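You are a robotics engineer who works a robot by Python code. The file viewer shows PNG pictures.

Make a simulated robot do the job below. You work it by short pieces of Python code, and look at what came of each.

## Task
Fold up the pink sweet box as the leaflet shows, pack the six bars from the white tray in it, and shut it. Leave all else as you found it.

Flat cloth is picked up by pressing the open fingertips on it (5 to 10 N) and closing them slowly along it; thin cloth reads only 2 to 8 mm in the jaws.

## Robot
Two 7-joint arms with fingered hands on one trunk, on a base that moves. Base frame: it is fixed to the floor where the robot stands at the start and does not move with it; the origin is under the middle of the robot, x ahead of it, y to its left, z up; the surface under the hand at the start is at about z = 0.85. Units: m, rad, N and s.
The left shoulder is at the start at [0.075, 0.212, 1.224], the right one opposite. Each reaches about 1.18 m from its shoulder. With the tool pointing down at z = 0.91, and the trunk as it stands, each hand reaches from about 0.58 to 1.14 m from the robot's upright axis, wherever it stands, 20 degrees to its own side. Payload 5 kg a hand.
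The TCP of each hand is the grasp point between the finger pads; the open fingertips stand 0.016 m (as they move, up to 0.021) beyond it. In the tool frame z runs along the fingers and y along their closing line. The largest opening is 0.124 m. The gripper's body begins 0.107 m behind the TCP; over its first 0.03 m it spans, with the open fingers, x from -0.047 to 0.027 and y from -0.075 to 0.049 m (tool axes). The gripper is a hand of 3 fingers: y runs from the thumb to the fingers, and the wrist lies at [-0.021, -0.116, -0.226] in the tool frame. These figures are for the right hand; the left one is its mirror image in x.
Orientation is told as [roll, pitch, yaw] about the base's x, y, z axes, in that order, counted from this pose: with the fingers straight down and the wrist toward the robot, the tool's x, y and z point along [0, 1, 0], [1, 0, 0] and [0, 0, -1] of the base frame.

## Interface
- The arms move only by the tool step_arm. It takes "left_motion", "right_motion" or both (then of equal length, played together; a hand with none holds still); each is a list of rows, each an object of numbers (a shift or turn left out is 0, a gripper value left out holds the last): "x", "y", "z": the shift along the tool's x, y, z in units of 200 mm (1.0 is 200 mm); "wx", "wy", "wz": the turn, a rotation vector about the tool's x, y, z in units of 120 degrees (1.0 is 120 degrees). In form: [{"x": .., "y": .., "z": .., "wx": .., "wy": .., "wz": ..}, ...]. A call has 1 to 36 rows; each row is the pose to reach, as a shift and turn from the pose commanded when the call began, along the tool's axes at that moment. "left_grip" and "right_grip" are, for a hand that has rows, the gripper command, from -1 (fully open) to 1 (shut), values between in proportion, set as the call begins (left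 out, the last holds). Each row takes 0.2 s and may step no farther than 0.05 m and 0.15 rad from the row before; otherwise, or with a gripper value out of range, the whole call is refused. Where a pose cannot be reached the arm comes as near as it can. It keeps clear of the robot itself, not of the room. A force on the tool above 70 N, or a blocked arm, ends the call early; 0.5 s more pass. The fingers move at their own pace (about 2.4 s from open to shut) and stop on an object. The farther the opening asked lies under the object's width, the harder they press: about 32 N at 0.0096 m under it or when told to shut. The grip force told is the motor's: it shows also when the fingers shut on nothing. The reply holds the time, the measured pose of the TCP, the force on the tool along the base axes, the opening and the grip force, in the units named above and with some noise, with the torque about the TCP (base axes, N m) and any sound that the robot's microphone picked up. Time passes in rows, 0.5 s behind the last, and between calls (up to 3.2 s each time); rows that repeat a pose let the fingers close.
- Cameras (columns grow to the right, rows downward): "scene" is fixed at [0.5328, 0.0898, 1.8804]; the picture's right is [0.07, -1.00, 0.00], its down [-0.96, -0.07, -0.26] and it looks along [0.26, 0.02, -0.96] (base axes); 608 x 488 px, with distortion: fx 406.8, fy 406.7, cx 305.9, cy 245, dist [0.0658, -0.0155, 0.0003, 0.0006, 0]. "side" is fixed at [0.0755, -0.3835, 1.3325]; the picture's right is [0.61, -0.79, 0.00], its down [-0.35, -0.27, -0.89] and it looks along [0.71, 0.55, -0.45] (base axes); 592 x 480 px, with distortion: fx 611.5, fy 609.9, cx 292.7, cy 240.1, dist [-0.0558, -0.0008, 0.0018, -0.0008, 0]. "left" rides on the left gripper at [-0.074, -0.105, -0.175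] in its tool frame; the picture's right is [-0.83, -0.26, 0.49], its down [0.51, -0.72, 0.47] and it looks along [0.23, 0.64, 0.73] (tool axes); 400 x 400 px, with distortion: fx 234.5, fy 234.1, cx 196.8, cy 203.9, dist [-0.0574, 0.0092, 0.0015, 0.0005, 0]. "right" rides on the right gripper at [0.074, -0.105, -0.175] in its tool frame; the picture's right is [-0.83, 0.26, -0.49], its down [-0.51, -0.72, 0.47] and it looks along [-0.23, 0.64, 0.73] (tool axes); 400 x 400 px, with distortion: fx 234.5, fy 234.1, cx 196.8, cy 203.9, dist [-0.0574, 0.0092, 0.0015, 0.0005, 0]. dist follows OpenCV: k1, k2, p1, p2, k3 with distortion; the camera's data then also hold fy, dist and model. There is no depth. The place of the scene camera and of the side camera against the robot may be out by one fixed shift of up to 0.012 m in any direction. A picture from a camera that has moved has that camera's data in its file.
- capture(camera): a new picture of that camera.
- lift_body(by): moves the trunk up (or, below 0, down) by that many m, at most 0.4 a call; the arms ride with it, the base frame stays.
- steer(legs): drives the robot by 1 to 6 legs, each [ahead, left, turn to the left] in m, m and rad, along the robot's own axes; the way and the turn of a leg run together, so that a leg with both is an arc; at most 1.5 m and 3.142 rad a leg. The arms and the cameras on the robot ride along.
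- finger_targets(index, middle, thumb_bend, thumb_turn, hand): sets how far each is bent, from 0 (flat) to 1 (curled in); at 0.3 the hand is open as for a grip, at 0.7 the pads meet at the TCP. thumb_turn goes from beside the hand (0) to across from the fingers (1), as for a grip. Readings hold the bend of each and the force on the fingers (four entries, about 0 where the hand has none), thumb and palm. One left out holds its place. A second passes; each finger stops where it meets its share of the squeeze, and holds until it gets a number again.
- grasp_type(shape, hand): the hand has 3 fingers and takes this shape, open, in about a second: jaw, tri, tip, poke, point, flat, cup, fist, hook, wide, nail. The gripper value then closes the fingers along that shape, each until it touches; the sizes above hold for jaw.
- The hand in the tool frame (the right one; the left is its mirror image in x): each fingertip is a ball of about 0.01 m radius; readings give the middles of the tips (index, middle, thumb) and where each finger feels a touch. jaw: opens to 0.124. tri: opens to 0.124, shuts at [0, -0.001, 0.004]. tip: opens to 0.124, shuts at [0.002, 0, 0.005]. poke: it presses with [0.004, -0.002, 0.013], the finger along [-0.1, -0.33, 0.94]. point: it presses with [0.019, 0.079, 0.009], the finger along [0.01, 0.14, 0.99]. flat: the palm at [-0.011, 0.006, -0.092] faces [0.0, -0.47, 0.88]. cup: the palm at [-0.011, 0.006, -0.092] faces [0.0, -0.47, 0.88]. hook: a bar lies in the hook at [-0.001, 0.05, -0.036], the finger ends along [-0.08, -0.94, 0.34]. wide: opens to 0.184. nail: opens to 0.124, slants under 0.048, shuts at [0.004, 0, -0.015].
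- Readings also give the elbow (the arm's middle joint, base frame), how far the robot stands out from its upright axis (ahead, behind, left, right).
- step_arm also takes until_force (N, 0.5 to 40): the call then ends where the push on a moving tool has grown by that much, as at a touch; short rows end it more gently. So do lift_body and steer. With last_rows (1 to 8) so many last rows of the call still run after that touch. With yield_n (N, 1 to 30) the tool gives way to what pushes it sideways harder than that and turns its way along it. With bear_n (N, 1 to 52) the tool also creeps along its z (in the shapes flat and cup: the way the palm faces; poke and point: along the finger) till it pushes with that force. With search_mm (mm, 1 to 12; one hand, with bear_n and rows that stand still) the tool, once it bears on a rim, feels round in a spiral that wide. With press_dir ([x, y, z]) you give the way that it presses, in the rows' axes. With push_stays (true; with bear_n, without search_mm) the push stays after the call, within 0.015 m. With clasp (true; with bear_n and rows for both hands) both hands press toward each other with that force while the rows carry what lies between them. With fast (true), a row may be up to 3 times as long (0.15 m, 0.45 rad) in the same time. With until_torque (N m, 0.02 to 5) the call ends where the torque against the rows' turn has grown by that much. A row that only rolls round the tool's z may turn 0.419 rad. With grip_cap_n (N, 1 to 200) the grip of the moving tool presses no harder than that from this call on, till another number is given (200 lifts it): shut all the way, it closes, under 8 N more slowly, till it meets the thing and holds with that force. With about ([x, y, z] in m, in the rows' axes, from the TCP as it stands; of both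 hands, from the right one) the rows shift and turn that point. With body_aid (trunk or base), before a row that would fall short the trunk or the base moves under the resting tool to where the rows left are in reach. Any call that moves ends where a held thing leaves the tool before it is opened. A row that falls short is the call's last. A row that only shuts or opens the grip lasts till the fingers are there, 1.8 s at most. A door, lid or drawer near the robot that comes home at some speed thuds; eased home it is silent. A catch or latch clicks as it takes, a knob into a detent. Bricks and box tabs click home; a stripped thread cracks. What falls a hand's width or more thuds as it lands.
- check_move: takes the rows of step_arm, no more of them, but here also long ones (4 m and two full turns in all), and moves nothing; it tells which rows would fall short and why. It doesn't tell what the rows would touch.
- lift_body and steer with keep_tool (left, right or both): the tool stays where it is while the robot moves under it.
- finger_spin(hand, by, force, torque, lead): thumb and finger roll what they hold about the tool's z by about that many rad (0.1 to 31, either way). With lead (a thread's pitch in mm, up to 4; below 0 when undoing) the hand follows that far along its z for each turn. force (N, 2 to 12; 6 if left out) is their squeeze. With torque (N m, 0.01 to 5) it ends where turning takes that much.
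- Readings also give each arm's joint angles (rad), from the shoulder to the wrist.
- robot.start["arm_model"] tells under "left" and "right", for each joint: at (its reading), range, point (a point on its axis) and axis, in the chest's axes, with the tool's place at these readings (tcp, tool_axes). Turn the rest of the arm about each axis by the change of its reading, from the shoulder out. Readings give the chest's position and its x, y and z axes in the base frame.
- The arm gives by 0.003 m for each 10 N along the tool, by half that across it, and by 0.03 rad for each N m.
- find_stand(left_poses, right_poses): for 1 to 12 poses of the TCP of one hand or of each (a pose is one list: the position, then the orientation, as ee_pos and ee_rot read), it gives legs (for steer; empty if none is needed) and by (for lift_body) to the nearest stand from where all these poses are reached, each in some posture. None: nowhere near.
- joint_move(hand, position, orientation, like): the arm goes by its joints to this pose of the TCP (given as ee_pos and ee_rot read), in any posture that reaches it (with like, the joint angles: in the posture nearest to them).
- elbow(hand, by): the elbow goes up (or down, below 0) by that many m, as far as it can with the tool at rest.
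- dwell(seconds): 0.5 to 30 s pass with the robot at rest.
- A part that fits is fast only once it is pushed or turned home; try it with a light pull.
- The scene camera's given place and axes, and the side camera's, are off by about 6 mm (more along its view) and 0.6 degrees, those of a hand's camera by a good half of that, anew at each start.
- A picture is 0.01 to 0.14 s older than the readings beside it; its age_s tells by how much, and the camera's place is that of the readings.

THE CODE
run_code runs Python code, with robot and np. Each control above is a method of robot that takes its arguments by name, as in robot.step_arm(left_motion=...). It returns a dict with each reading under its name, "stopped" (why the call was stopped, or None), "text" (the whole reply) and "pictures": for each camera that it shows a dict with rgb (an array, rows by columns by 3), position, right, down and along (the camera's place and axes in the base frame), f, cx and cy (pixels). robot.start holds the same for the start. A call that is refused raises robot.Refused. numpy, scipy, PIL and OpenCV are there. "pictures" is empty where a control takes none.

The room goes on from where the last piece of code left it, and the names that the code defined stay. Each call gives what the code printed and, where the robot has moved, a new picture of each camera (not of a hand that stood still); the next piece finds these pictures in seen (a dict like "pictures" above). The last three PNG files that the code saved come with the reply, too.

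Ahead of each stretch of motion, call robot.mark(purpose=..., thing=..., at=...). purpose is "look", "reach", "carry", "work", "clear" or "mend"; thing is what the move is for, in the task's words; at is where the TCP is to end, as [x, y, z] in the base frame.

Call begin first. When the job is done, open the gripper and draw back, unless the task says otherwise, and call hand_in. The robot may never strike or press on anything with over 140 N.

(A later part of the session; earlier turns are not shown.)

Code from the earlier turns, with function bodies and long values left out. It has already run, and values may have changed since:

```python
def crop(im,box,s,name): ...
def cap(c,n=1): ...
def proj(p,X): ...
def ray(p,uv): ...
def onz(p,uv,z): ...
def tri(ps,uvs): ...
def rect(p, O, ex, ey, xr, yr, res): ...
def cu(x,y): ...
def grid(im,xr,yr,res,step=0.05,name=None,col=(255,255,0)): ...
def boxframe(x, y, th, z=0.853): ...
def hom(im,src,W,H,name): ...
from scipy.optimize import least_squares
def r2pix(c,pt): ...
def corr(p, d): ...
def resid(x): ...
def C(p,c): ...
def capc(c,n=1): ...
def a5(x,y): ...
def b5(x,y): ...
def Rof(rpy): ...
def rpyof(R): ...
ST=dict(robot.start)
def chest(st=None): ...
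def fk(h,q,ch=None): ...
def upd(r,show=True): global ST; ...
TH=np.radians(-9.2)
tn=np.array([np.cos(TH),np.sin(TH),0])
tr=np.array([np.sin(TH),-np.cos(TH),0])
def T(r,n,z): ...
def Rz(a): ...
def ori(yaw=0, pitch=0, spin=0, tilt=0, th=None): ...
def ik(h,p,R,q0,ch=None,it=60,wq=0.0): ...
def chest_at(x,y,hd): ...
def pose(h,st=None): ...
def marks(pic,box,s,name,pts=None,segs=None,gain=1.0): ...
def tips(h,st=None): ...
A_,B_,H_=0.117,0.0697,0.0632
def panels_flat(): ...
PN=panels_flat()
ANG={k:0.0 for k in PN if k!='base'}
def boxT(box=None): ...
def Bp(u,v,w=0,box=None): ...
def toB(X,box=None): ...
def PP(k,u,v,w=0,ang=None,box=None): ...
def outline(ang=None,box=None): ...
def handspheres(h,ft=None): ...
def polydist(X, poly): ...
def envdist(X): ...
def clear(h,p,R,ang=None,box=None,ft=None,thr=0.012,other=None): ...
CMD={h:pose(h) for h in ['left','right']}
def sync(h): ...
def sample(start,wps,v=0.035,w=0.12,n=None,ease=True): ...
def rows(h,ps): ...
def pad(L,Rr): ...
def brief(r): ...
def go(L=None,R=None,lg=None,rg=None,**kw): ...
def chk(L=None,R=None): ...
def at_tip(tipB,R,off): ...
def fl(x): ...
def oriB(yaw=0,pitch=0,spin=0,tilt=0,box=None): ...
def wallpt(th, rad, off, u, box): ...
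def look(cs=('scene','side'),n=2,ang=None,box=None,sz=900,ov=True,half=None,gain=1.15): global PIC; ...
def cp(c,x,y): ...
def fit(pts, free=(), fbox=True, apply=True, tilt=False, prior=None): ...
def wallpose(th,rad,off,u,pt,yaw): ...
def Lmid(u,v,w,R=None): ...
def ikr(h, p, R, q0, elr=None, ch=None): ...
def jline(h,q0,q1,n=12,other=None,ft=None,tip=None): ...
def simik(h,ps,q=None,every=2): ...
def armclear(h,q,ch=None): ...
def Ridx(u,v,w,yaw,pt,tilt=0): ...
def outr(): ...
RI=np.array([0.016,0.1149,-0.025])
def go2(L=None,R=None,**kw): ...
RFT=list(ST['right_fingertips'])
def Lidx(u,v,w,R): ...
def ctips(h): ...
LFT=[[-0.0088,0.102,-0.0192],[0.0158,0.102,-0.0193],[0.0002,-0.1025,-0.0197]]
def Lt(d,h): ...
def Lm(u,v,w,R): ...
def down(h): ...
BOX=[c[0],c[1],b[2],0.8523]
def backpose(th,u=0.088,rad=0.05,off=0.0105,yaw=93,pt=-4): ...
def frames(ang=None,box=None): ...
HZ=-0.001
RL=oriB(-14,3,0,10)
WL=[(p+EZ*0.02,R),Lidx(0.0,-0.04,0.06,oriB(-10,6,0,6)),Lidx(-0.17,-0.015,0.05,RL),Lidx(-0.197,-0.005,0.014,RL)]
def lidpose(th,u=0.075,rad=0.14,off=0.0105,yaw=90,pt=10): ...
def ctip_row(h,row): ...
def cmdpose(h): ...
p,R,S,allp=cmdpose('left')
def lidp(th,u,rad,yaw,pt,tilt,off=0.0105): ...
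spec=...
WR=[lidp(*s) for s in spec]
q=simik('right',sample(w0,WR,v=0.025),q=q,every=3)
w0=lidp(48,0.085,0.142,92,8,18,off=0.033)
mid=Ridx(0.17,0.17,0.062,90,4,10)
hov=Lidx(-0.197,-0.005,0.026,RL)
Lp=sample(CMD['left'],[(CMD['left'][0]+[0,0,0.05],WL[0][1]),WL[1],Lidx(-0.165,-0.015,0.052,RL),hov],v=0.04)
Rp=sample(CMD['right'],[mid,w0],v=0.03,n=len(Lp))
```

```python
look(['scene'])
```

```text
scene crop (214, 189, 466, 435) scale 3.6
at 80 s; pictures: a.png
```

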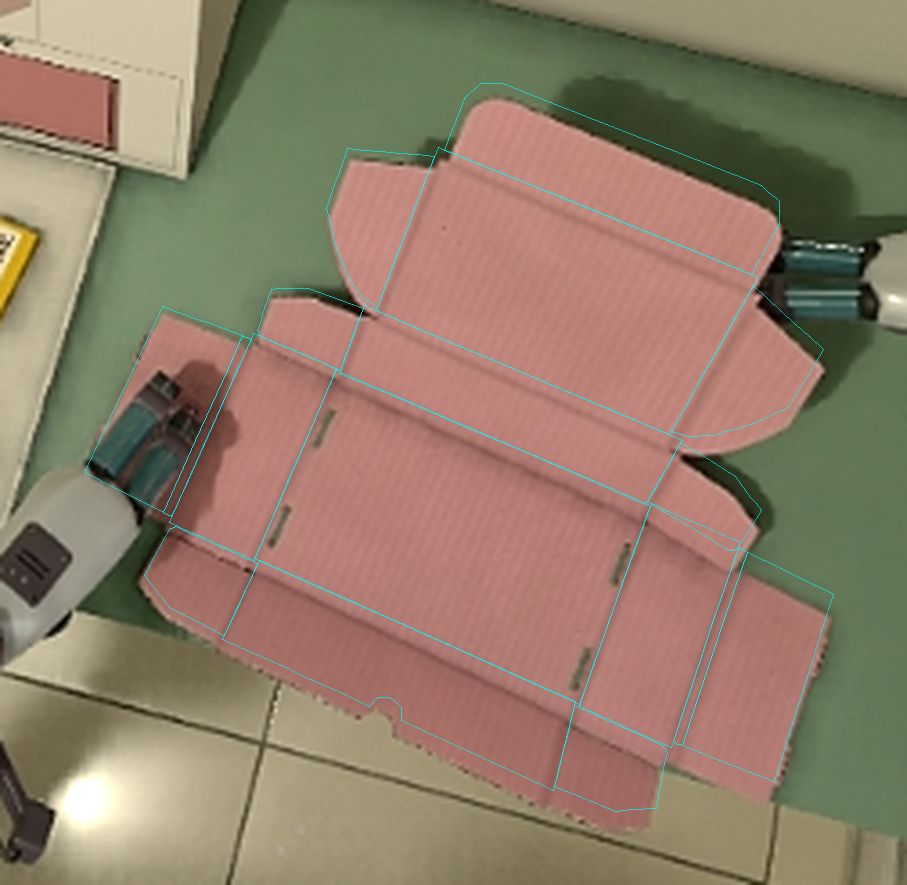

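```python
for k,v in PN.items(): print(k,v[0],v[1],np.round(v[2],4).tolist())
print(A_ if 'A_' in globals() else None,B_,HZ)
```

```text
base None None [[-0.117, -0.0697], [0.117, -0.0697], [0.117, 0.0697], [-0.117, 0.0697]]
front base ((0, -0.0697), (-1, 0)) [[-0.114, -0.0697], [0.114, -0.0697], [0.114, -0.133], [0.011, -0.133], [0.008, -0.125], [0.0, -0.122], [-0.008, -0.125], [-0.011, -0.133], [-0.114, -0.133]]
back base ((0, 0.0697), (1, 0)) [[-0.114, 0.0697], [0.114, 0.0697], [0.114, 0.1325], [-0.114, 0.1325]]
lid back ((0, 0.1325), (1, 0)) [[-0.1053, 0.1325], [0.1053, 0.1325], [0.1053, 0.2683], [-0.1053, 0.2683]]
tuck lid ((0, 0.2683), (1, 0)) [[-0.101, 0.2683], [0.101, 0.2683], [0.101, 0.307], [0.095, 0.321], [0.081, 0.3265], [-0.081, 0.3265], [-0.095, 0.321], [-0.101, 0.307]]
dustR lid ((0.1053, 0), (0, -1)) [[0.1053, 0.136], [0.116, 0.138], [0.13, 0.149], [0.147, 0.171], [0.1596, 0.194], [0.1596, 0.2425], [0.1053, 0.2615]]
earBR back ((0.114, 0), (0, -1)) [[0.114, 0.0725], [0.175, 0.0725], [0.1784, 0.076], [0.1784, 0.1147], [0.154, 0.128], [0.114, 0.1305]]
earFR front ((0.114, 0), (0, -1)) [[0.114, -0.0725], [0.175, -0.0725], [0.1784, -0.076], [0.1784, -0.1147], [0.154, -0.128], [0.114, -0.1305]]
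sideR base ((0.117, 0), (0, -1)) [[0.117, -0.0707], [0.1805, -0.0707], [0.1805, 0.0707], [0.117, 0.0707]]
spineR sideR ((0.1805, 0), (0, -1)) [[0.1805, -0.0665], [0.187, -0.0665], [0.187, 0.0665], [0.1805, 0.0665]]
innerR spineR ((0.187, 0), (0, -1)) [[0.187, -0.0665], [0.248, -0.0633], [0.248, 0.0633], [0.187, 0.0665]]
dustL lid ((-0.1053, 0), (0, 1)) [[-0.1053, 0.136], [-0.116, 0.138], [-0.13, 0.149], [-0.147, 0.171], [-0.1596, 0.194], [-0.1596, 0.2425], [-0.1053, 0.2615]]
earBL back ((-0.114, 0), (0, 1)) [[-0.114, 0.0725], [-0.175, 0.0725], [-0.1784, 0.076], [-0.1784, 0.1147], [-0.154, 0.128], [-0.114, 0.1305]]
earFL front ((-0.114, 0), (0, 1)) [[-0.114, -0.0725], [-0.175, -0.0725], [-0.1784, -0.076], [-0.1784, -0.1147], [-0.154, -0.128], [-0.114, -0.1305]]
sideL base ((-0.117, 0), (0, 1)) [[-0.117, -0.0707], [-0.1805, -0.0707], [-0.1805, 0.0707], [-0.117, 0.0707]]
spineL sideL ((-0.1805, 0), (0, 1)) [[-0.1805, -0.0665], [-0.187, -0.0665], [-0.187, 0.0665], [-0.1805, 0.0665]]
innerL spineL ((-0.187, 0), (0, 1)) [[-0.187, -0.0665], [-0.248, -0.0633], [-0.248, 0.0633], [-0.187, 0.0665]]
0.117 0.0697 -0.001
at 80 s; pictures: none, as the robot has not moved
```

```python
import cv2
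from scipy.ndimage import map_coordinates
def pinkness(pc):
    I=pc['rgb'].astype(float);return (I[...,0]-I[...,1])/(I.sum(2)+20)
def robotmask(pc):
    H,W=pc['rgb'].shape[:2];M=np.zeros((H,W),np.uint8);cpos=np.array(pc['position']);al=np.array(pc['along']);f=pc['f']
    for h in('left','right'):
        p,R=pose(h);nm,Cc,rr=handspheres(h);X=p+Cc@R.T
        t,Rt,pts,axs=fk(h,ST[h+'_joint angles'])
        ex=[pts[3]*(1-s)+pts[5]*s for s in np.linspace(0,1,8)]+[pts[1]*(1-s)+pts[3]*s for s in np.linspace(0,1,8)]
        X=np.r_[X,ex];rr=np.r_[rr,[0.085]*16]
        d=(X-cpos)@al;ok=d>0.06
        U=proj(pc,X[ok])
        for u,dd,r_ in zip(U,d[ok],rr[ok]):
            if np.all(np.abs(u)<3000): cv2.circle(M,(int(u[0]),int(u[1])),int(f*(r_+0.004)/dd+2),1,-1)
    return M
def afit(cs=('scene',),free=(),fbox=True,tilt=False,apply=True,rng=(7,4,2.5),panels=None,ang0=None,usemask=True):
    nb=(3 if fbox else 0)+(3 if tilt else 0);A0={**ANG,**(ang0 or {})}
    def un(x):
        b=list(BOX[:4])
        if fbox: b[:3]=x[:3]
        if tilt: b[3]=x[nb-3];b+=list(x[nb-2:nb])
        return b,{**A0,**dict(zip(free,x[nb:]))}
    x=np.r_[BOX[:3] if fbox else [],[BOX[3],0,0] if tilt else [],[A0[k] for k in free]];xp=x.copy()
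    Pk={c:pinkness(PIC[c]) for c in cs};Mk={c:robotmask(PIC[c]) if usemask else np.zeros(Pk[c].shape,np.uint8) for c in cs}
    for rg in rng:
        b,a=un(x);Fr=frames(a,b);obs=[]
        for c in cs:
            pc=PIC[c];H,W=Pk[c].shape;S=np.zeros((H*3,W*3),np.uint8)
            for k in PN:
                X=np.c_[PN[k][2],np.zeros(len(PN[k][2]))]@Fr[k][0].T+Fr[k][1];U=proj(pc,X)
                cv2.fillPoly(S,[np.round((U*3+1)).astype(np.int32)],1)
            S=cv2.morphologyEx(S,cv2.MORPH_CLOSE,np.ones((7,7),np.uint8))
            for k in (panels or PN):
                pl=np.array(PN[k][2]);ctr=proj(pc,Fr[k][0]@np.r_[pl.mean(0),0]+Fr[k][1])[0]
                for i in range(len(pl)):
                    e0,e1=pl[i],pl[(i+1)%len(pl)];n_=max(int(np.linalg.norm(e1-e0)/0.007),1)
                    Q=np.c_[e0+(e1-e0)*((np.arange(n_)+0.5)/n_)[:,None],np.zeros(n_)]
                    U=proj(pc,Q@Fr[k][0].T+Fr[k][1]);E=proj(pc,np.c_[[e0,e1],[0,0]]@Fr[k][0].T+Fr[k][1]);d=E[1]-E[0]
                    if np.linalg.norm(d)<2: continue
                    nr=np.array([d[1],-d[0]])/np.linalg.norm(d)
                    if nr@(E.mean(0)-ctr)<0: nr=-nr
                    for q_,u in zip(Q,U):
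                        if not(8<u[0]<W-8 and 8<u[1]<H-8): continue
                        o=[np.round((u+nr*s)*3+1).astype(int) for s in(1.5,4)]
                        if any(S[j[1],j[0]] for j in o): continue
                        s=np.arange(-rg-2,rg+2.01,0.25);L=u+s[:,None]*nr
                        if map_coordinates(Mk[c],L.T[::-1],order=0).any(): continue
                        v=map_coordinates(Pk[c],L.T[::-1],order=1)
                        g=v[:-12]-v[12:];j=np.argmax(g)
                        if g[j]<0.05 or v[j]<0.085 or v[j+12]>0.08: continue
                        seg=v[j:j+13];hv=(seg[0]+seg[-1])/2;m=np.argmax(seg<hv);so=s[j+m-1]+0.25*(seg[m-1]-hv)/(seg[m-1]-seg[m])
                        obs.append((c,k,q_,nr,u+so*nr))
        grp={}
        for c,k,q_,nr,uo in obs: grp.setdefault((c,k),[]).append(np.r_[q_,nr,uo])
        grp={k:np.array(v) for k,v in grp.items()}
        def f(x):
            b,a=un(x);Fr=frames(a,b);o=[]
            for (c,k),G in grp.items(): o.append(((proj(PIC[c],G[:,:3]@Fr[k][0].T+Fr[k][1])-G[:,5:])*G[:,3:5]).sum(1))
            return np.r_[np.concatenate(o),(x[nb:]-xp[nb:])/25]
        s_=least_squares(f,x,x_scale=np.r_[[0.001]*nb,[1]*len(free)],loss='soft_l1',f_scale=0.6);x=s_.x
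    b,a=un(x);c_=np.array([b[0],b[1],0])
    print('box r %.4f n %.4f yaw %.1f'%(c_@tr,c_@tn,np.degrees(b[2]-TH)),np.round(b[3:],4),{k:round(float(a[k]),1) for k in free},'n',len(obs),'med res %.2f'%np.median(np.abs(s_.fun)),{k[0][:2]+'.'+k[1]:len(v) for k,v in grp.items() if k[1] in free})
    if apply: BOX[:3]=b[:3];ANG.update(a)
    return b,a
def show(cs=None,ang=None,box=None,ov=True,gain=1.15):
    for c,nm in zip(cs or list(PIC),'abc'):
        bx,s=PIC[c]['crop'];marks(PIC[c],bx,s,nm+'.png',segs=outline(ang,box) if ov else None,gain=gain)
afit(free=('back','front'));show()
```

```text
box r -0.0938 n 0.5755 yaw -10.6 [0.8523] {'back': 47.7, 'front': 29.0} n 182 med res 0.46 {'sc.front': 30}
at 80 s; pictures: a.png
```

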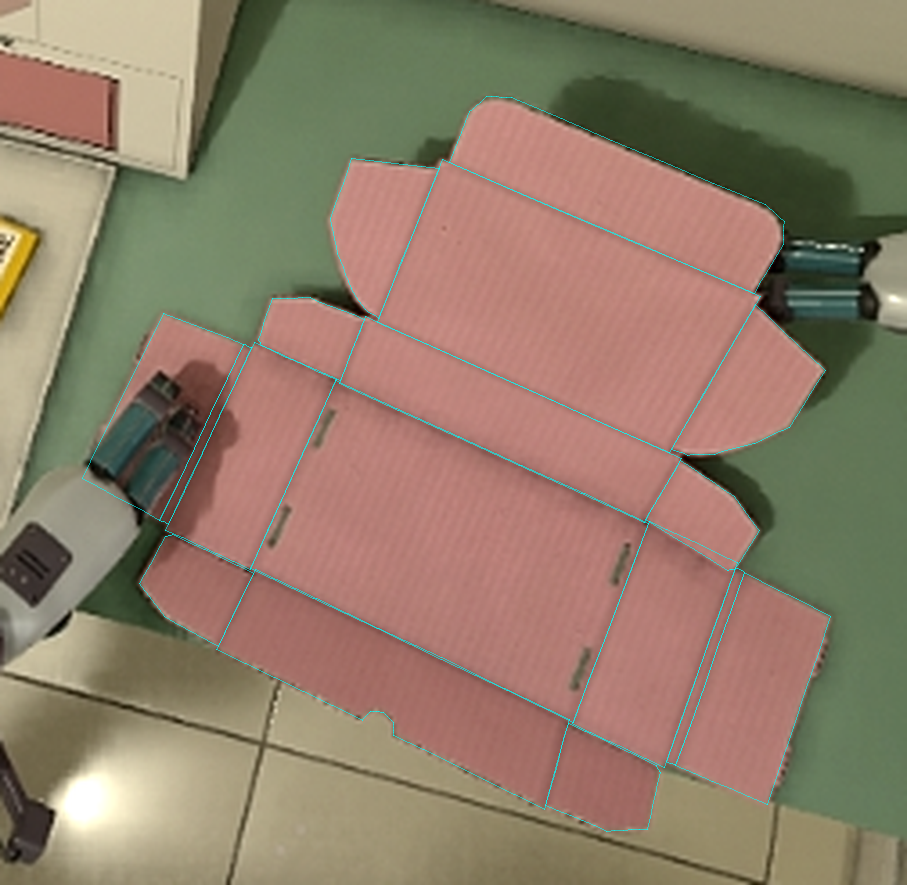

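```python
p0,R0_=CMD['left']
Lp=[(p0-[0,0,d],R0_) for d in (0.008,0.013,0.015,0.015,0.015,0.015)]
robot.mark(purpose='work',thing='hold the pink box blank down by its left flap',at=fl(Lp[-1][0]))
r=go(Lp,None,bear_n=30,push_stays=True,press_dir=down('left'))
look(['scene']);afit(free=('back','front'));show()
```

```text
t 81.8 stopped: None
  * left_mean force: [-4.46, 3.45, 19.72]
  * left_touch: [[-0.0091, 0.1028, -0.0145], [0.0109, 0.11, -0.0097], -]
  * right_mean force: [0.06, -0.09, 0.09]
  * left joints allow a turn about the tool's z of: [4.189, -2.618]
  left tipsB [[-197, -1, 7], [-220, 4, 10], [-253, -198, -21]] F [-3.6, 3.6, 23.1] ff [10.5, 12.4, 0.0, 0.2, 0.0, 0.1] op 0.1839 err [0. 0. 0.] elbow rnz -0.62 0.02 0.97
  right tipsB [[83, 202, 80], [65, 230, 72], [290, 211, 33]] F [0.1, 0.0, 0.4] ff [0.1, 0.0, 0.1, 0.1, 0.0, 0.0] op 0.1978 err [ 0.1 -3.6 -2.4] elbow rnz 0.23 0.37 1.10
scene crop (214, 193, 466, 441) scale 3.6
box r -0.0931 n 0.5762 yaw -10.8 [0.8523] {'back': 47.5, 'front': 29.0} n 174 med res 0.43 {'sc.front': 30}
at 82 s; pictures: scene, left, side, a.png
```

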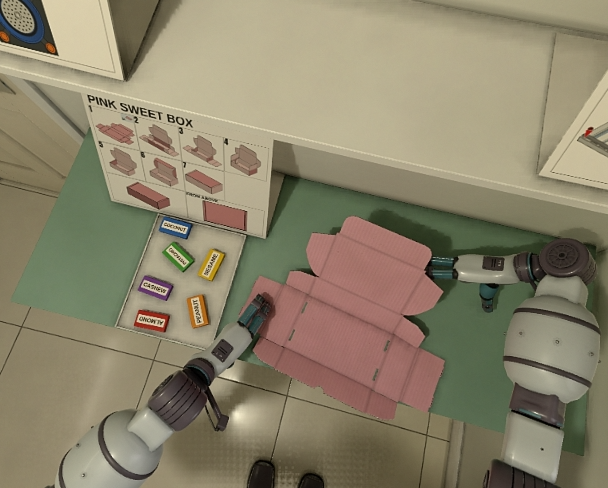

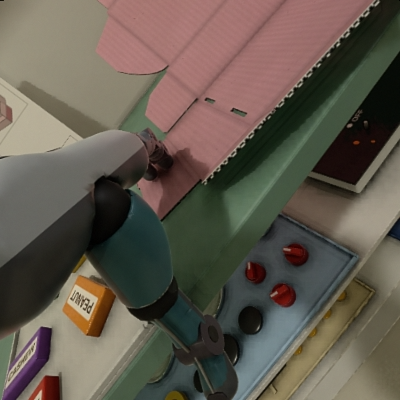

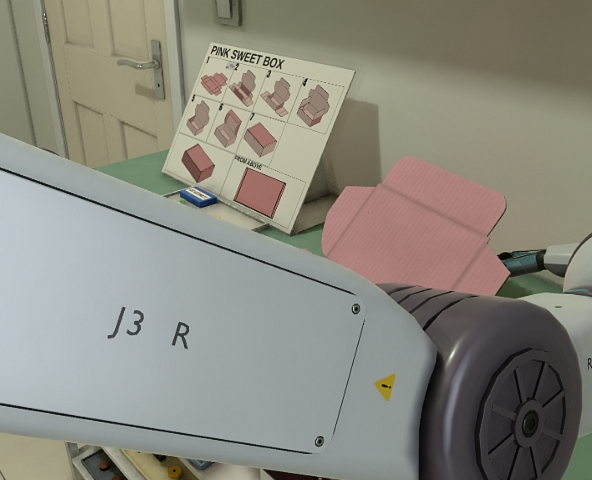

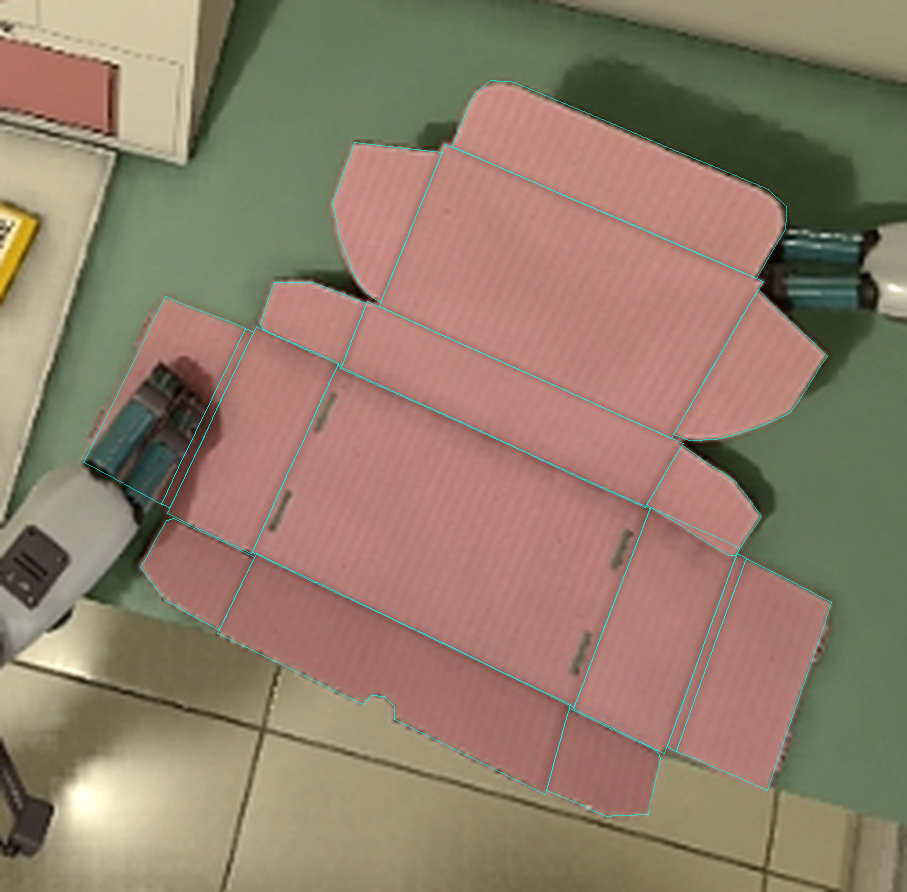

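```python
spec=[(58,0.083,0.145,92,10,16),(80,0.08,0.145,91,12,10),(98,0.075,0.145,90,12,3),(116,0.072,0.145,89,10,-3),(134,0.07,0.145,87,8,-6),(153,0.07,0.145,84,5,-6)]
WR=[lidp(*s) for s in spec]
Rp=sample(CMD['right'],WR,v=0.022)
print(len(Rp),clear('right',*Rp[-1],ang={'back':153},ft=RFT,thr=0.02,other=(*pose('left'),LFT)))
robot.mark(purpose='work',thing='fold the back wall of the pink box',at=fl(Rp[-1][0]))
r=go2(None,Rp);print(outr())
ANG['back']=148
look(['scene','side','left'])
```

```text
15 {'index-lid': -1.8, 'middle-lid': 17.2}
t 85.2 stopped: None
  * left_touch: [[-0.0104, 0.1041, -0.0117], [0.0099, 0.1069, -0.0086], -]
  * right_touch: [[0.0164, 0.1144, -0.0198], -, -]
  * right joints allow a turn about the tool's z of: [1.396, -3.142]
  left tipsB [[-197, -2, 7], [-220, 3, 10], [-251, -197, -23]] F [-0.3, 2.2, 29.3] ff [18.9, 10.7, 0.0, 0.1, 0.0, 0.0] op 0.1833 err [ 2.3 -2.3  0.6] elbow rnz -0.62 0.02 0.97
  right tipsB [[72, -49, 77], [61, -19, 79], [282, -60, 39]] F [2.1, -1.9, 3.3] ff [3.4, 0.1, 0.1, 0.0, 0.1, 0.0] op 0.1987 err [ 1.1 -2.8 -0.8] elbow rnz 0.32 0.06 0.94
0.408
scene crop (214, 252, 466, 446) scale 3.6
side crop (133, 226, 501, 480) scale 2.4
left crop (0, 0, 400, 400) scale 2.2
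at 86 s; pictures: scene, right, side, a.png, b.png, c.png
```

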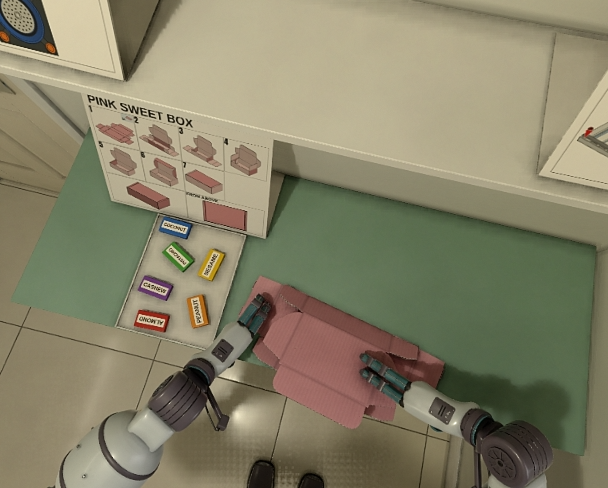

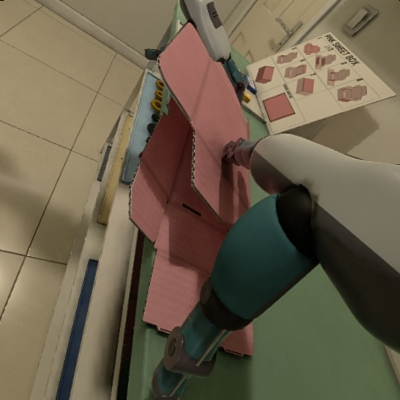

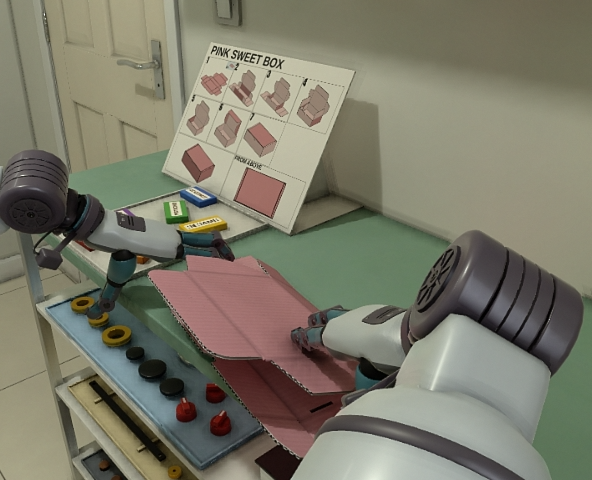

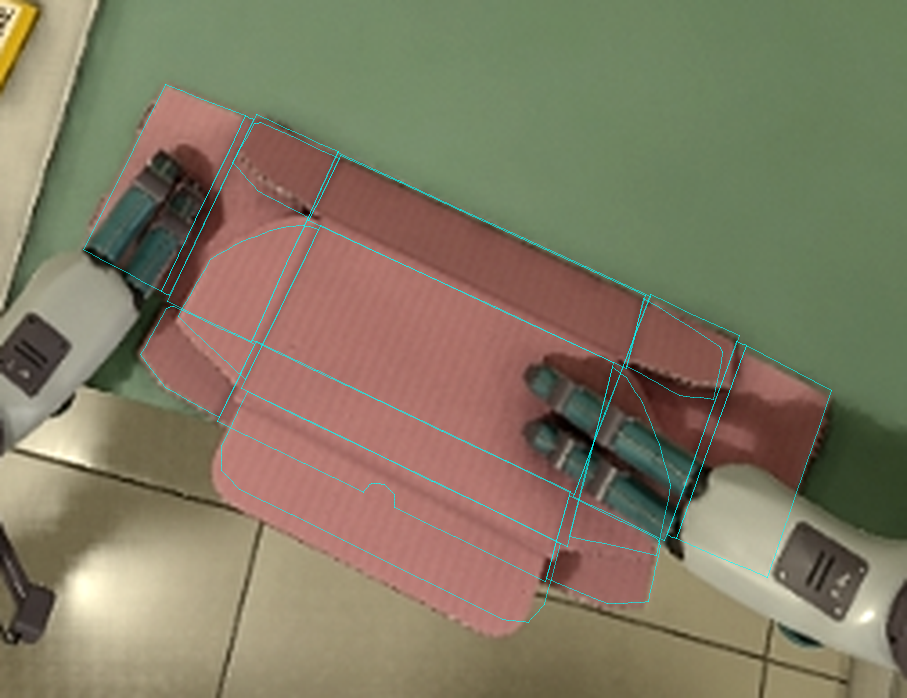

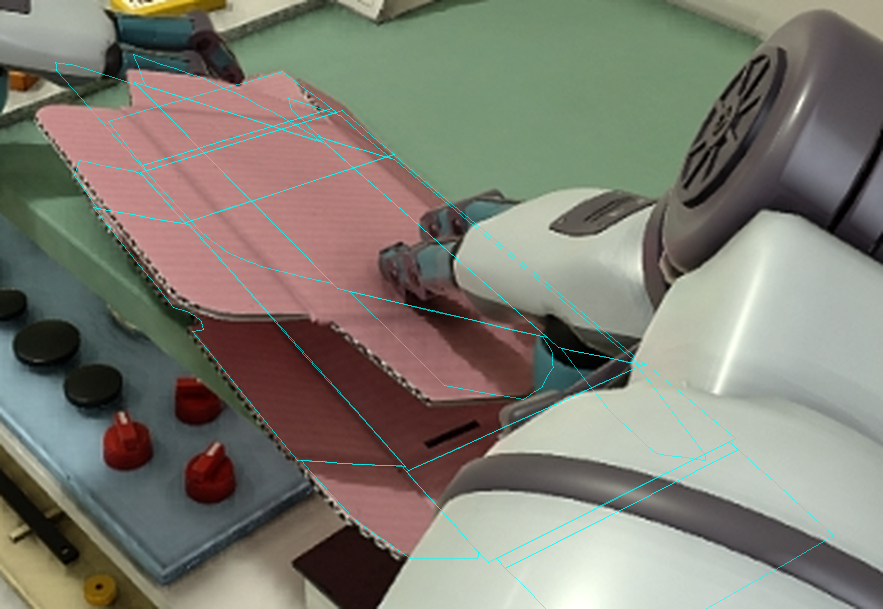

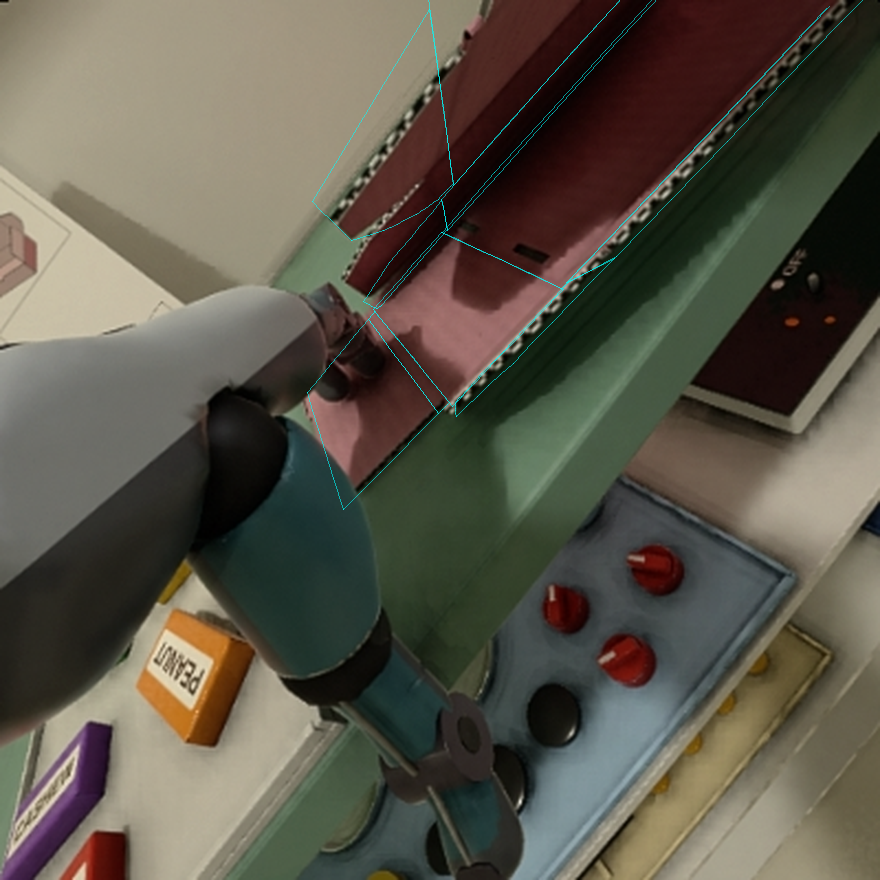

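```python
afit(('scene','side'),free=('back','lid','tuck','dustL'),fbox=False,ang0={'back':143,'lid':13});show(['scene','side'])
```

```text
box r -0.0931 n 0.5762 yaw -10.8 [0.8523] {'back': 139.0, 'lid': 21.3, 'tuck': 3.7, 'dustL': 0.0} n 176 med res 0.56 {'sc.back': 32, 'sc.tuck': 37}
at 86 s; pictures: a.png, b.png
```

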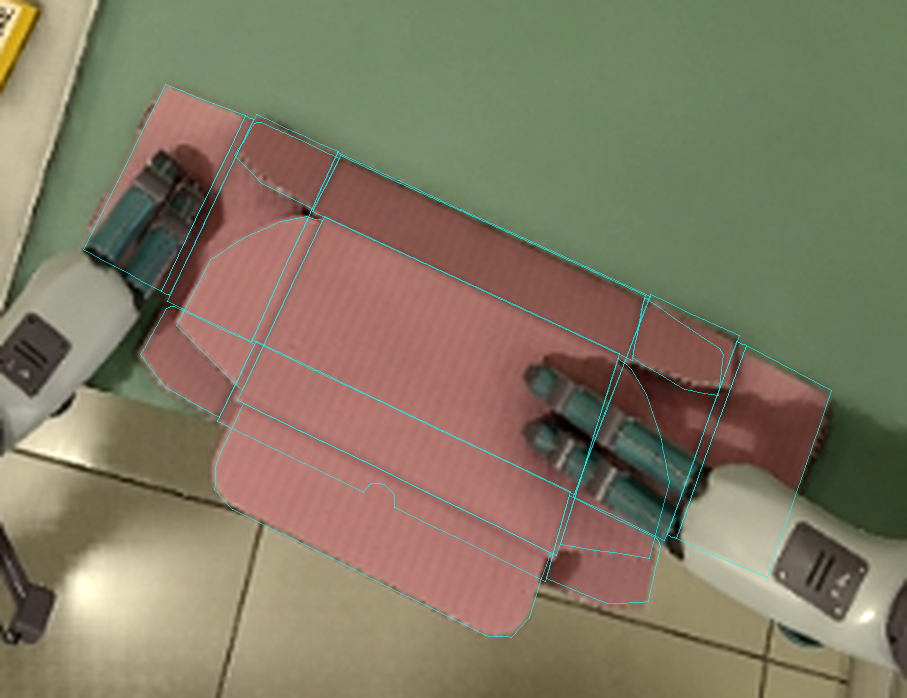

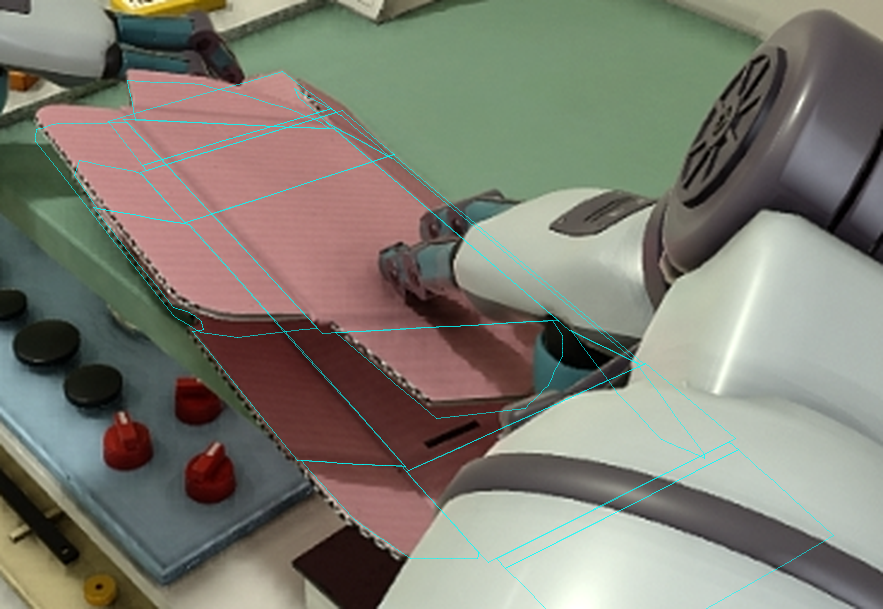

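```python
spec=[(134,0.07,0.143,87,8,-6),(116,0.072,0.14,89,10,-3),(98,0.075,0.137,90,12,3),(80,0.08,0.135,91,12,10)]
Rp=sample(CMD['right'],[lidp(*s) for s in spec],v=0.025)
Rp+=[Rp[-1]]*2
robot.mark(purpose='work',thing='ease the back wall of the pink box back to upright',at=fl(Rp[-1][0]))
r=go2(None,Rp)
ANG.update(back=80,lid=8,tuck=0)
look(['scene','side']);afit(('scene',),free=('back','lid'));show()
```

```text
t 88.7 stopped: None
  * left_mean force: [-0.3, 2.21, 28.75]
  * left_touch: [[-0.0106, 0.104, -0.0112], [0.0097, 0.1076, -0.0086], -]
  * right_mean force: [0.46, -0.25, 0.16]
  * right joints allow a turn about the tool's z of: [2.269, -2.094]
  left tipsB [[-197, -2, 7], [-220, 3, 9], [-252, -197, -23]] F [0.1, 1.6, 28.5] ff [18.2, 10.5, 0.1, 0.0, 0.0, 0.0] op 0.1837 err [ 2.5 -2.1  0.6] elbow rnz -0.62 0.01 0.97
  right tipsB [[82, 108, 129], [67, 138, 125], [286, 112, 67]] F [-0.4, -0.6, 0.3] ff [0.1, 0.0, 0.0, 0.0, 0.0, 0.0] op 0.198 err [ 2.  -3.8 -1.9] elbow rnz 0.30 0.26 1.01
scene crop (214, 245, 466, 441) scale 3.6
side crop (141, 104, 501, 480) scale 2.4
box r -0.0940 n 0.5747 yaw -11.3 [0.8523] {'back': 73.3, 'lid': 6.1} n 162 med res 0.31 {'sc.lid': 1}
at 89 s; pictures: scene, right, side, a.png, b.png
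```

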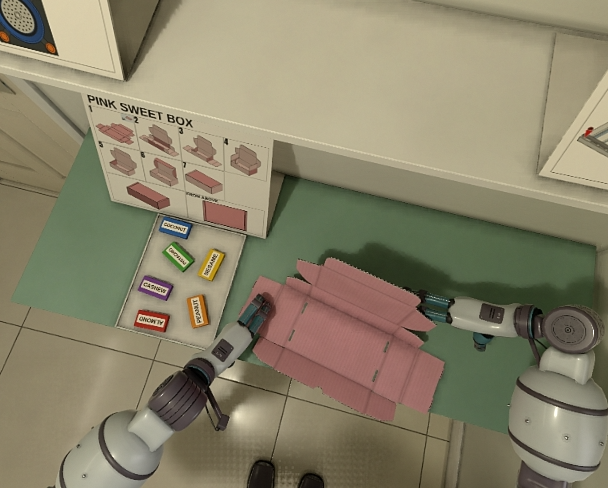

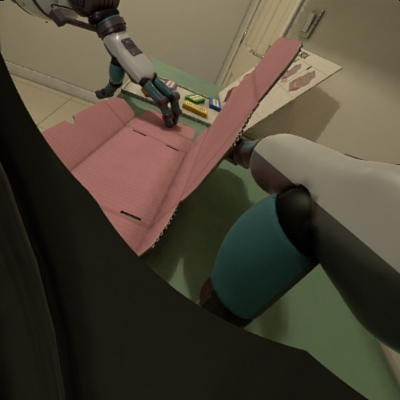

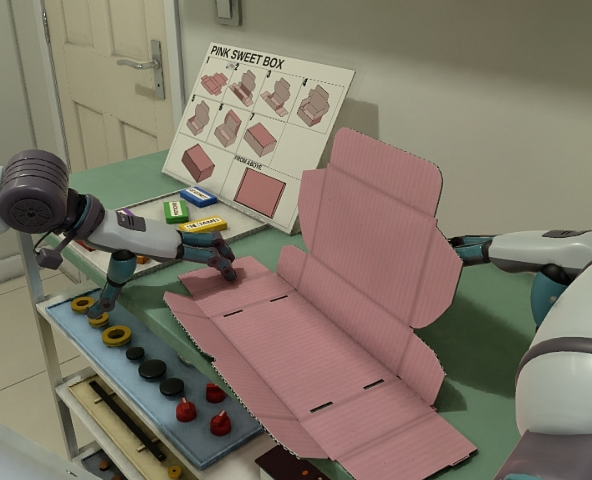

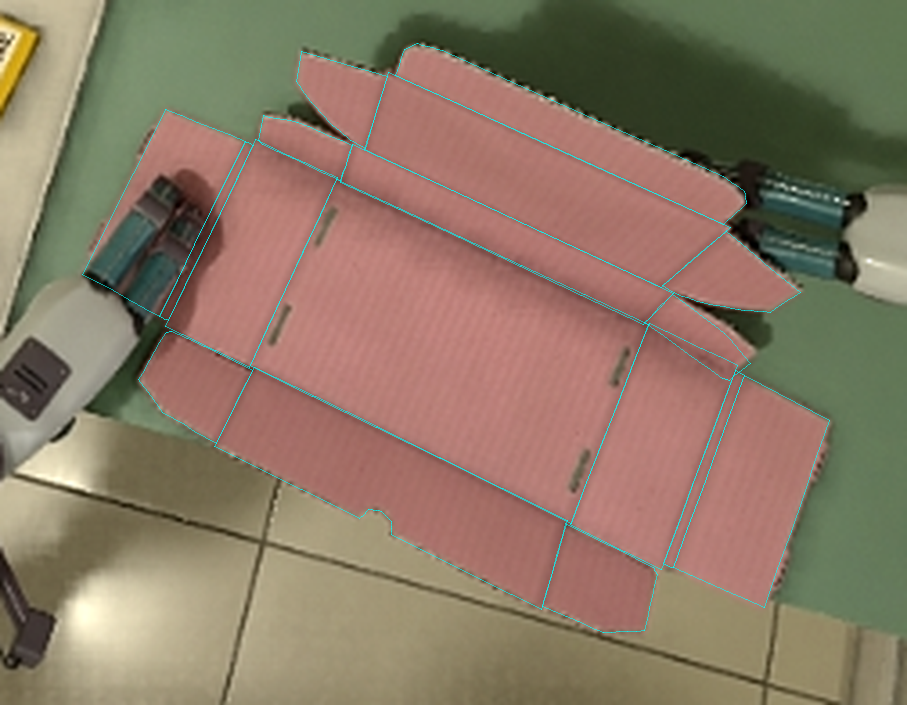

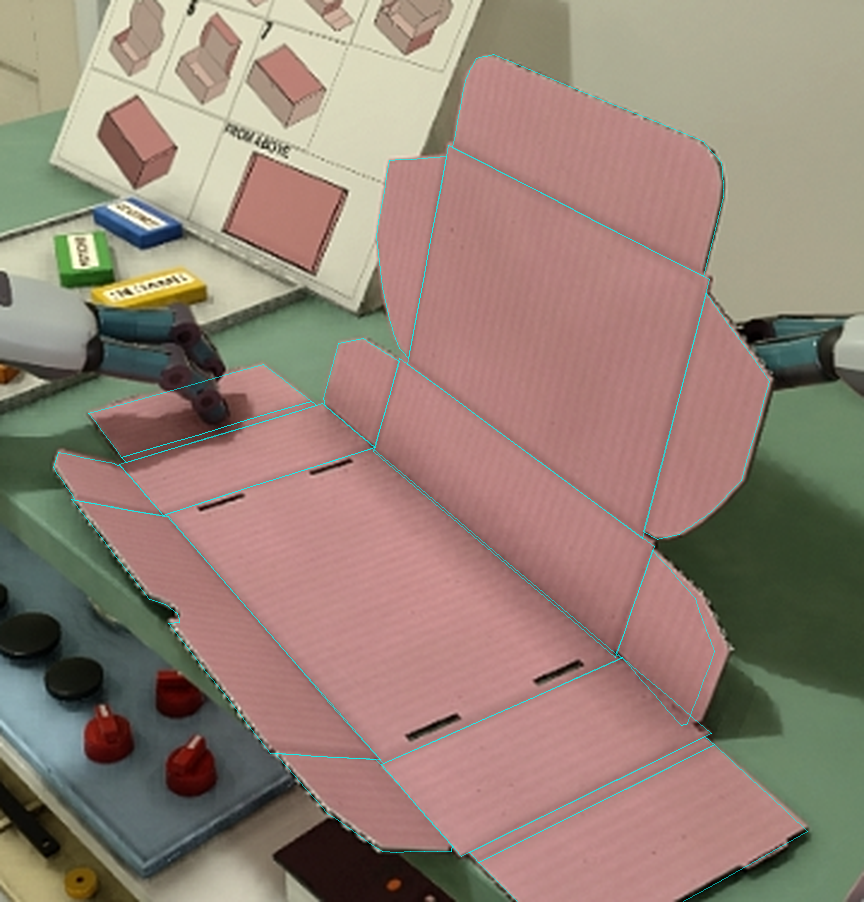

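```python
ANG['earBR']=0
spec=[(70,0.085,0.13,92,10,14),(60,0.092,0.125,92,9,16)]
Rp=sample(CMD['right'],[lidp(*s) for s in spec],v=0.02)
print(clear('right',*Rp[-1],ang={'back':62},ft=RFT,thr=0.02))
robot.mark(purpose='clear',thing='back wall of the pink box',at=fl(Rp[-1][0]))
r=go2(None,Rp)
ANG.update(back=65)
look(['scene','side']);afit(('scene','side'),free=('back','lid','earBR','dustR'),rng=(10,5,2.5),usemask=False);show()
```

```text
{'index-lid': 9.0, 'index-dustR': 9.0, 'palm-dustR': 19.8}
t 89.9 stopped: None
  * left_touch: [[-0.0116, 0.1041, -0.0126], [0.0099, 0.1069, -0.0082], -]
  * right joints allow a turn about the tool's z of: [4.014, -1.745]
  left tipsB [[-196, -2, 8], [-219, 4, 10], [-249, -197, -22]] F [-0.7, 1.9, 28.2] ff [16.5, 12.4, 0.0, 0.0, 0.0, 0.0] op 0.1837 err [ 2.6 -2.3  0.8] elbow rnz -0.62 0.01 0.97
  right tipsB [[94, 146, 102], [78, 175, 94], [300, 151, 50]] F [-0.2, -1.1, -0.1] ff [0.0, 0.0, 0.0, 0.0, 0.1, 0.0] op 0.198 err [ 3.  -3.4 -1.4] elbow rnz 0.28 0.30 1.04
scene crop (214, 220, 465, 442) scale 3.6
side crop (140, 107, 499, 480) scale 2.4
box r -0.0938 n 0.5750 yaw -11.2 [0.8523] {'back': 67.5, 'lid': 5.2, 'earBR': 2.1, 'dustR': 6.1} n 314 med res 0.58 {'sc.lid': 1, 'sc.dustR': 16, 'sc.earBR': 9, 'si.lid': 2, 'si.dustR': 10, 'si.earBR': 1}
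at 90 s; pictures: scene, right, side, a.png, b.png
```

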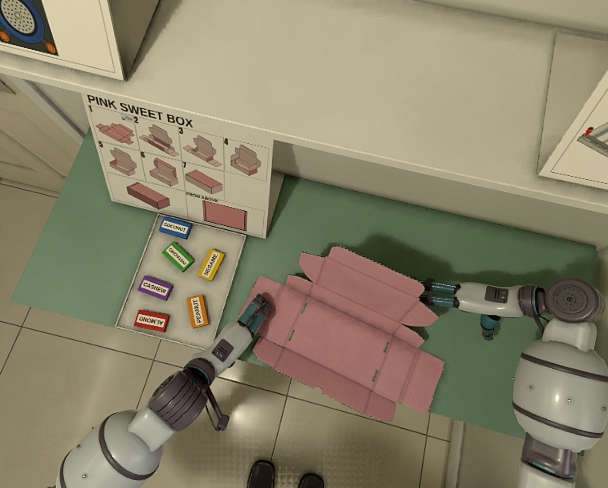

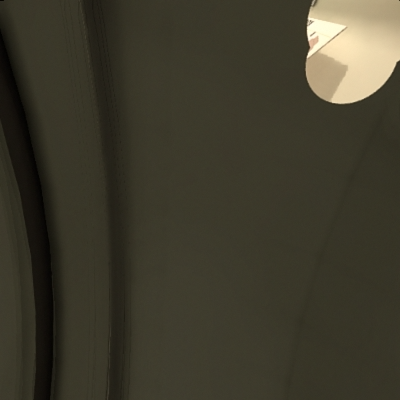

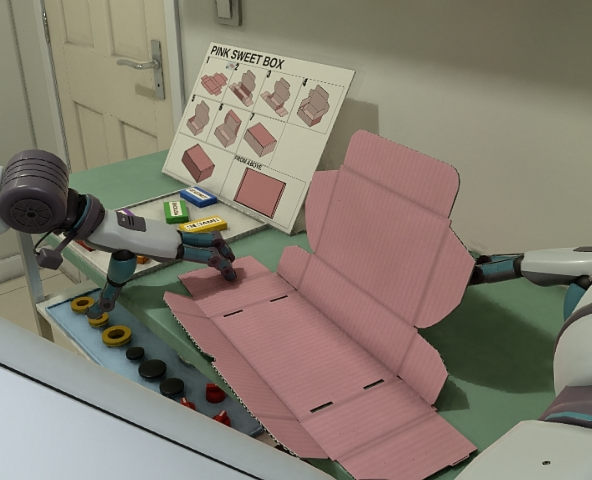

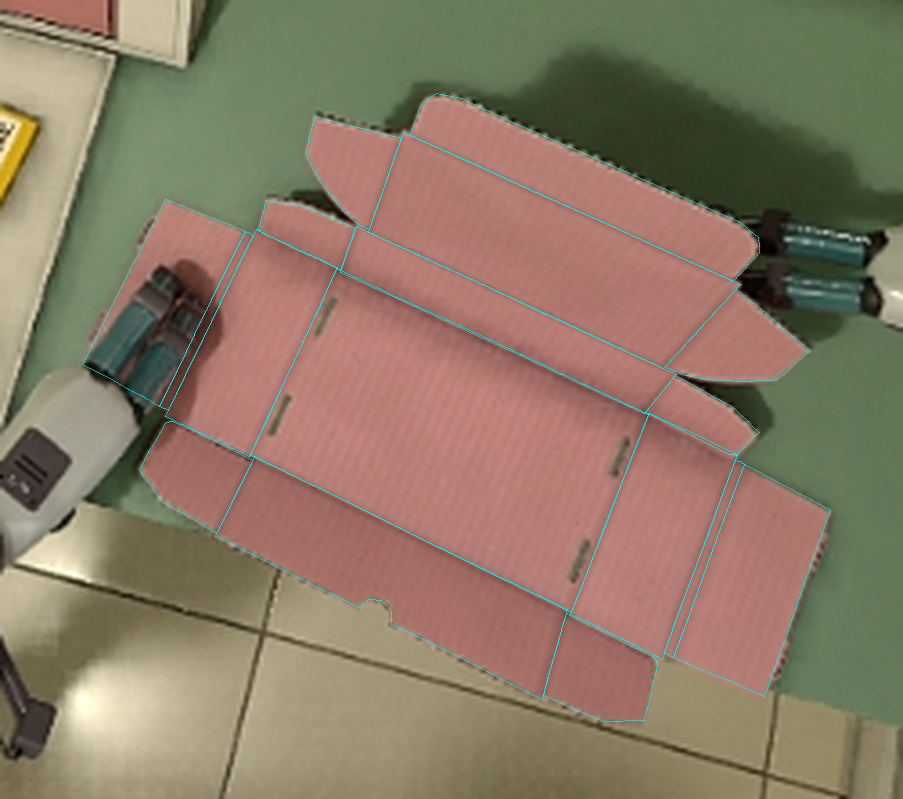

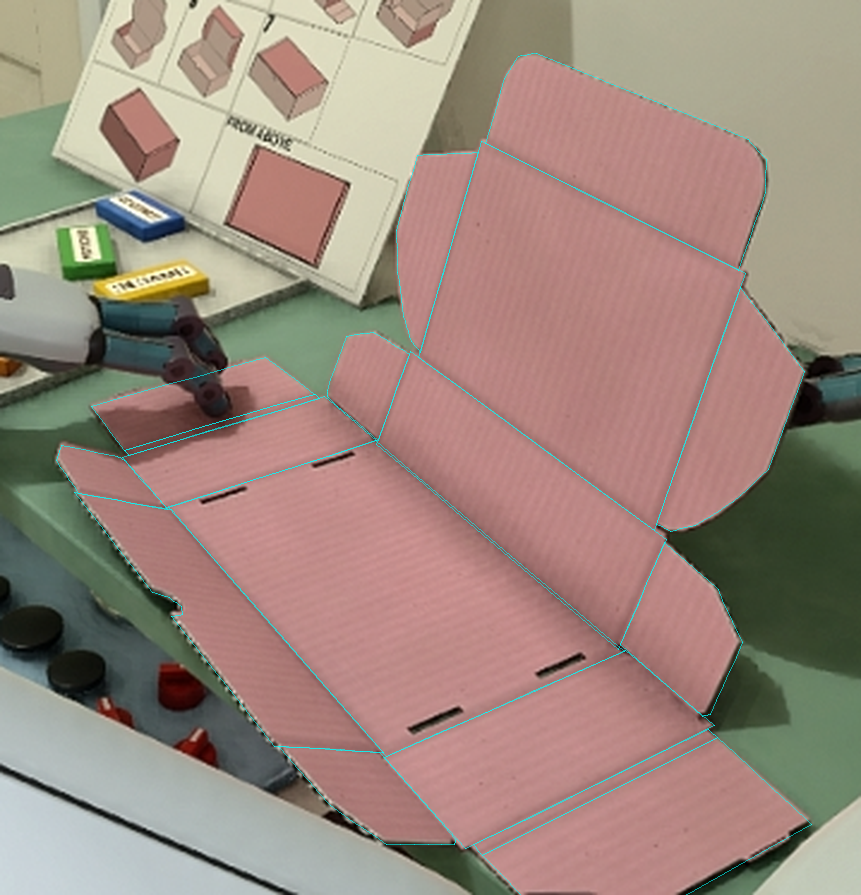

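```python
RFW=[[0.0088,0.102,-0.0192],[-0.0158,0.102,-0.0193],[0,-0.1025,-0.0197]];RIW=np.array(RFW[0])
def Rw(u,v,w,yaw,pt,tilt=0,off=None):
    R=oriB(yaw,pt,0,tilt);return at_tip(Bp(u,v,w),R,RIW if off is None else off),R
def lidw(th,u,rad,yaw,pt,tilt,off=0.0105):
    a=np.radians(th);return Rw(u,B_+rad*np.cos(a)+off*np.sin(a),-0.001+rad*np.sin(a)-off*np.cos(a),yaw,pt,tilt)
spec=[(74,0.083,0.14,91,12,15),(98,0.072,0.145,90,12,5),(116,0.066,0.145,88,9,-2),(134,0.06,0.145,85,5,-6),(150,0.055,0.138,80,0,-8)]
WR=[lidw(*s) for s in spec]+[Rw(0.05,-0.03,0.05,76,-5,-6),Rw(0.05,-0.008,0.032,74,-8,-4)]
for s,a in zip([70,96,112,126,139,155,164],WR): print(s,np.round(toB(a[0]+a[1]@RIW),3),clear('right',a[0],a[1],ang={'back':s,'lid':10},ft=RFW,thr=0.012,other=(*pose('left'),LFT)))
end=Rw(0.05,-0.004,0.006,74,-8,-4);print(clear('right',*Rw(0.05,-0.004,0.015,74,-8,-4),ang={'back':175,'lid':-3},ft=RFW,thr=0.02))
Rp=sample(CMD['right'],WR,v=0.024);print(len(Rp))
q=simik('right',Rp+[end],every=3)
print([ (j['range']) for j in ST['arm_model']['right']['joints']] if 'joints' in ST['arm_model']['right'] else ST['arm_model']['right'])
```

```text
70 [0.083 0.118 0.131] {'index-lid': 3.2, 'index-tuck': 10.9, 'index-dustR': 4.4}
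96 [0.072 0.06  0.144] {'index-lid': 8.7}
112 [0.066 0.016 0.134] {'index-lid': 3.7}
126 [ 0.06  -0.023  0.111] {'index-lid': -6.4}
139 [ 0.055 -0.045  0.077] {'index-lid': -8.2, 'middle-lid': 1.6}
155 [ 0.05 -0.03  0.05] {'index-lid': 1.6, 'middle-lid': 10.3}
164 [ 0.05  -0.008  0.032] {'middle-back': 7.6, 'index-lid': 2.8, 'middle-lid': 7.6}
{'index-table': 7.3, 'middle-table': 9.1, 'index-base': 5.0, 'middle-base': 6.8, 'index-back': 4.3, 'middle-back': 2.4, 'index-lid': -2.1, 'middle-lid': 6.5}
14
0 [ 0.87  0.44 -0.22  1.2   1.36 -1.77 -1.06] 0.0 el 0.28 0.29 1.04 {}
3 [ 0.73  0.46 -0.16  1.51  1.38 -1.71 -0.94] 0.0 el 0.29 0.24 1.00 {}
6 [ 0.53  0.5  -0.12  1.86  1.27 -1.59 -0.89] 0.0 el 0.31 0.16 0.97 {}
9 [ 0.37  0.52 -0.15  2.1   1.04 -1.52 -0.76] 0.0 el 0.32 0.09 0.95 {}
12 [ 0.4   0.48 -0.25  2.06  0.81 -1.58 -0.58] 0.0 el 0.30 0.11 0.94 {}
14 [ 0.4   0.46 -0.27  1.99  0.79 -1.54 -0.61] 0.0 el 0.29 0.11 0.94 {}
{'at': [1.00548, 0.34488, -0.16546, 2.22721, 0.34662, -2.00469, 0.37123], 'range': [[-1.15192, 2.96706], [-0.40143, 2.56563], [-2.56563, 2.56563], [0.03491, 2.51327], [-2.86234, 2.86234], [-2.00713, 2.00713], [-3.00197, 3.00197]], 'point': [[0.02, -0.128, 0.0], [0.02, -0.2117, 0.0], [0.1341, -0.2603, -0.0723], [0.4209, -0.3679, -0.2123], [0.4519, -0.3277, -0.0757], [0.4432, -0.2288, 0.2078], [0.4932, -0.2288, 0.1848]], 'axis': [[0.0, -1.0, 0.0], [-0.5356, 0.0, -0.8445], [0.7947, -0.3381, -0.5041], [-0.1935, -0.9283, 0.3177], [-0.0292, 0.3291, 0.9438], [0.1513, -0.9319, 0.3296], [0.9088, -0.0001, -0.4173]], 'slides': [False, False, False, False, False, False, False], 'tcp': [0.6521, -0.2075, 0.0642], 'tool_axes': [[0.0001, 1.0, 0.0], [0.8802, -0.0001, 0.4746], [0.4746, 0.0, -0.8802]]}
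at 90 s; pictures: none, as the robot has not moved
```

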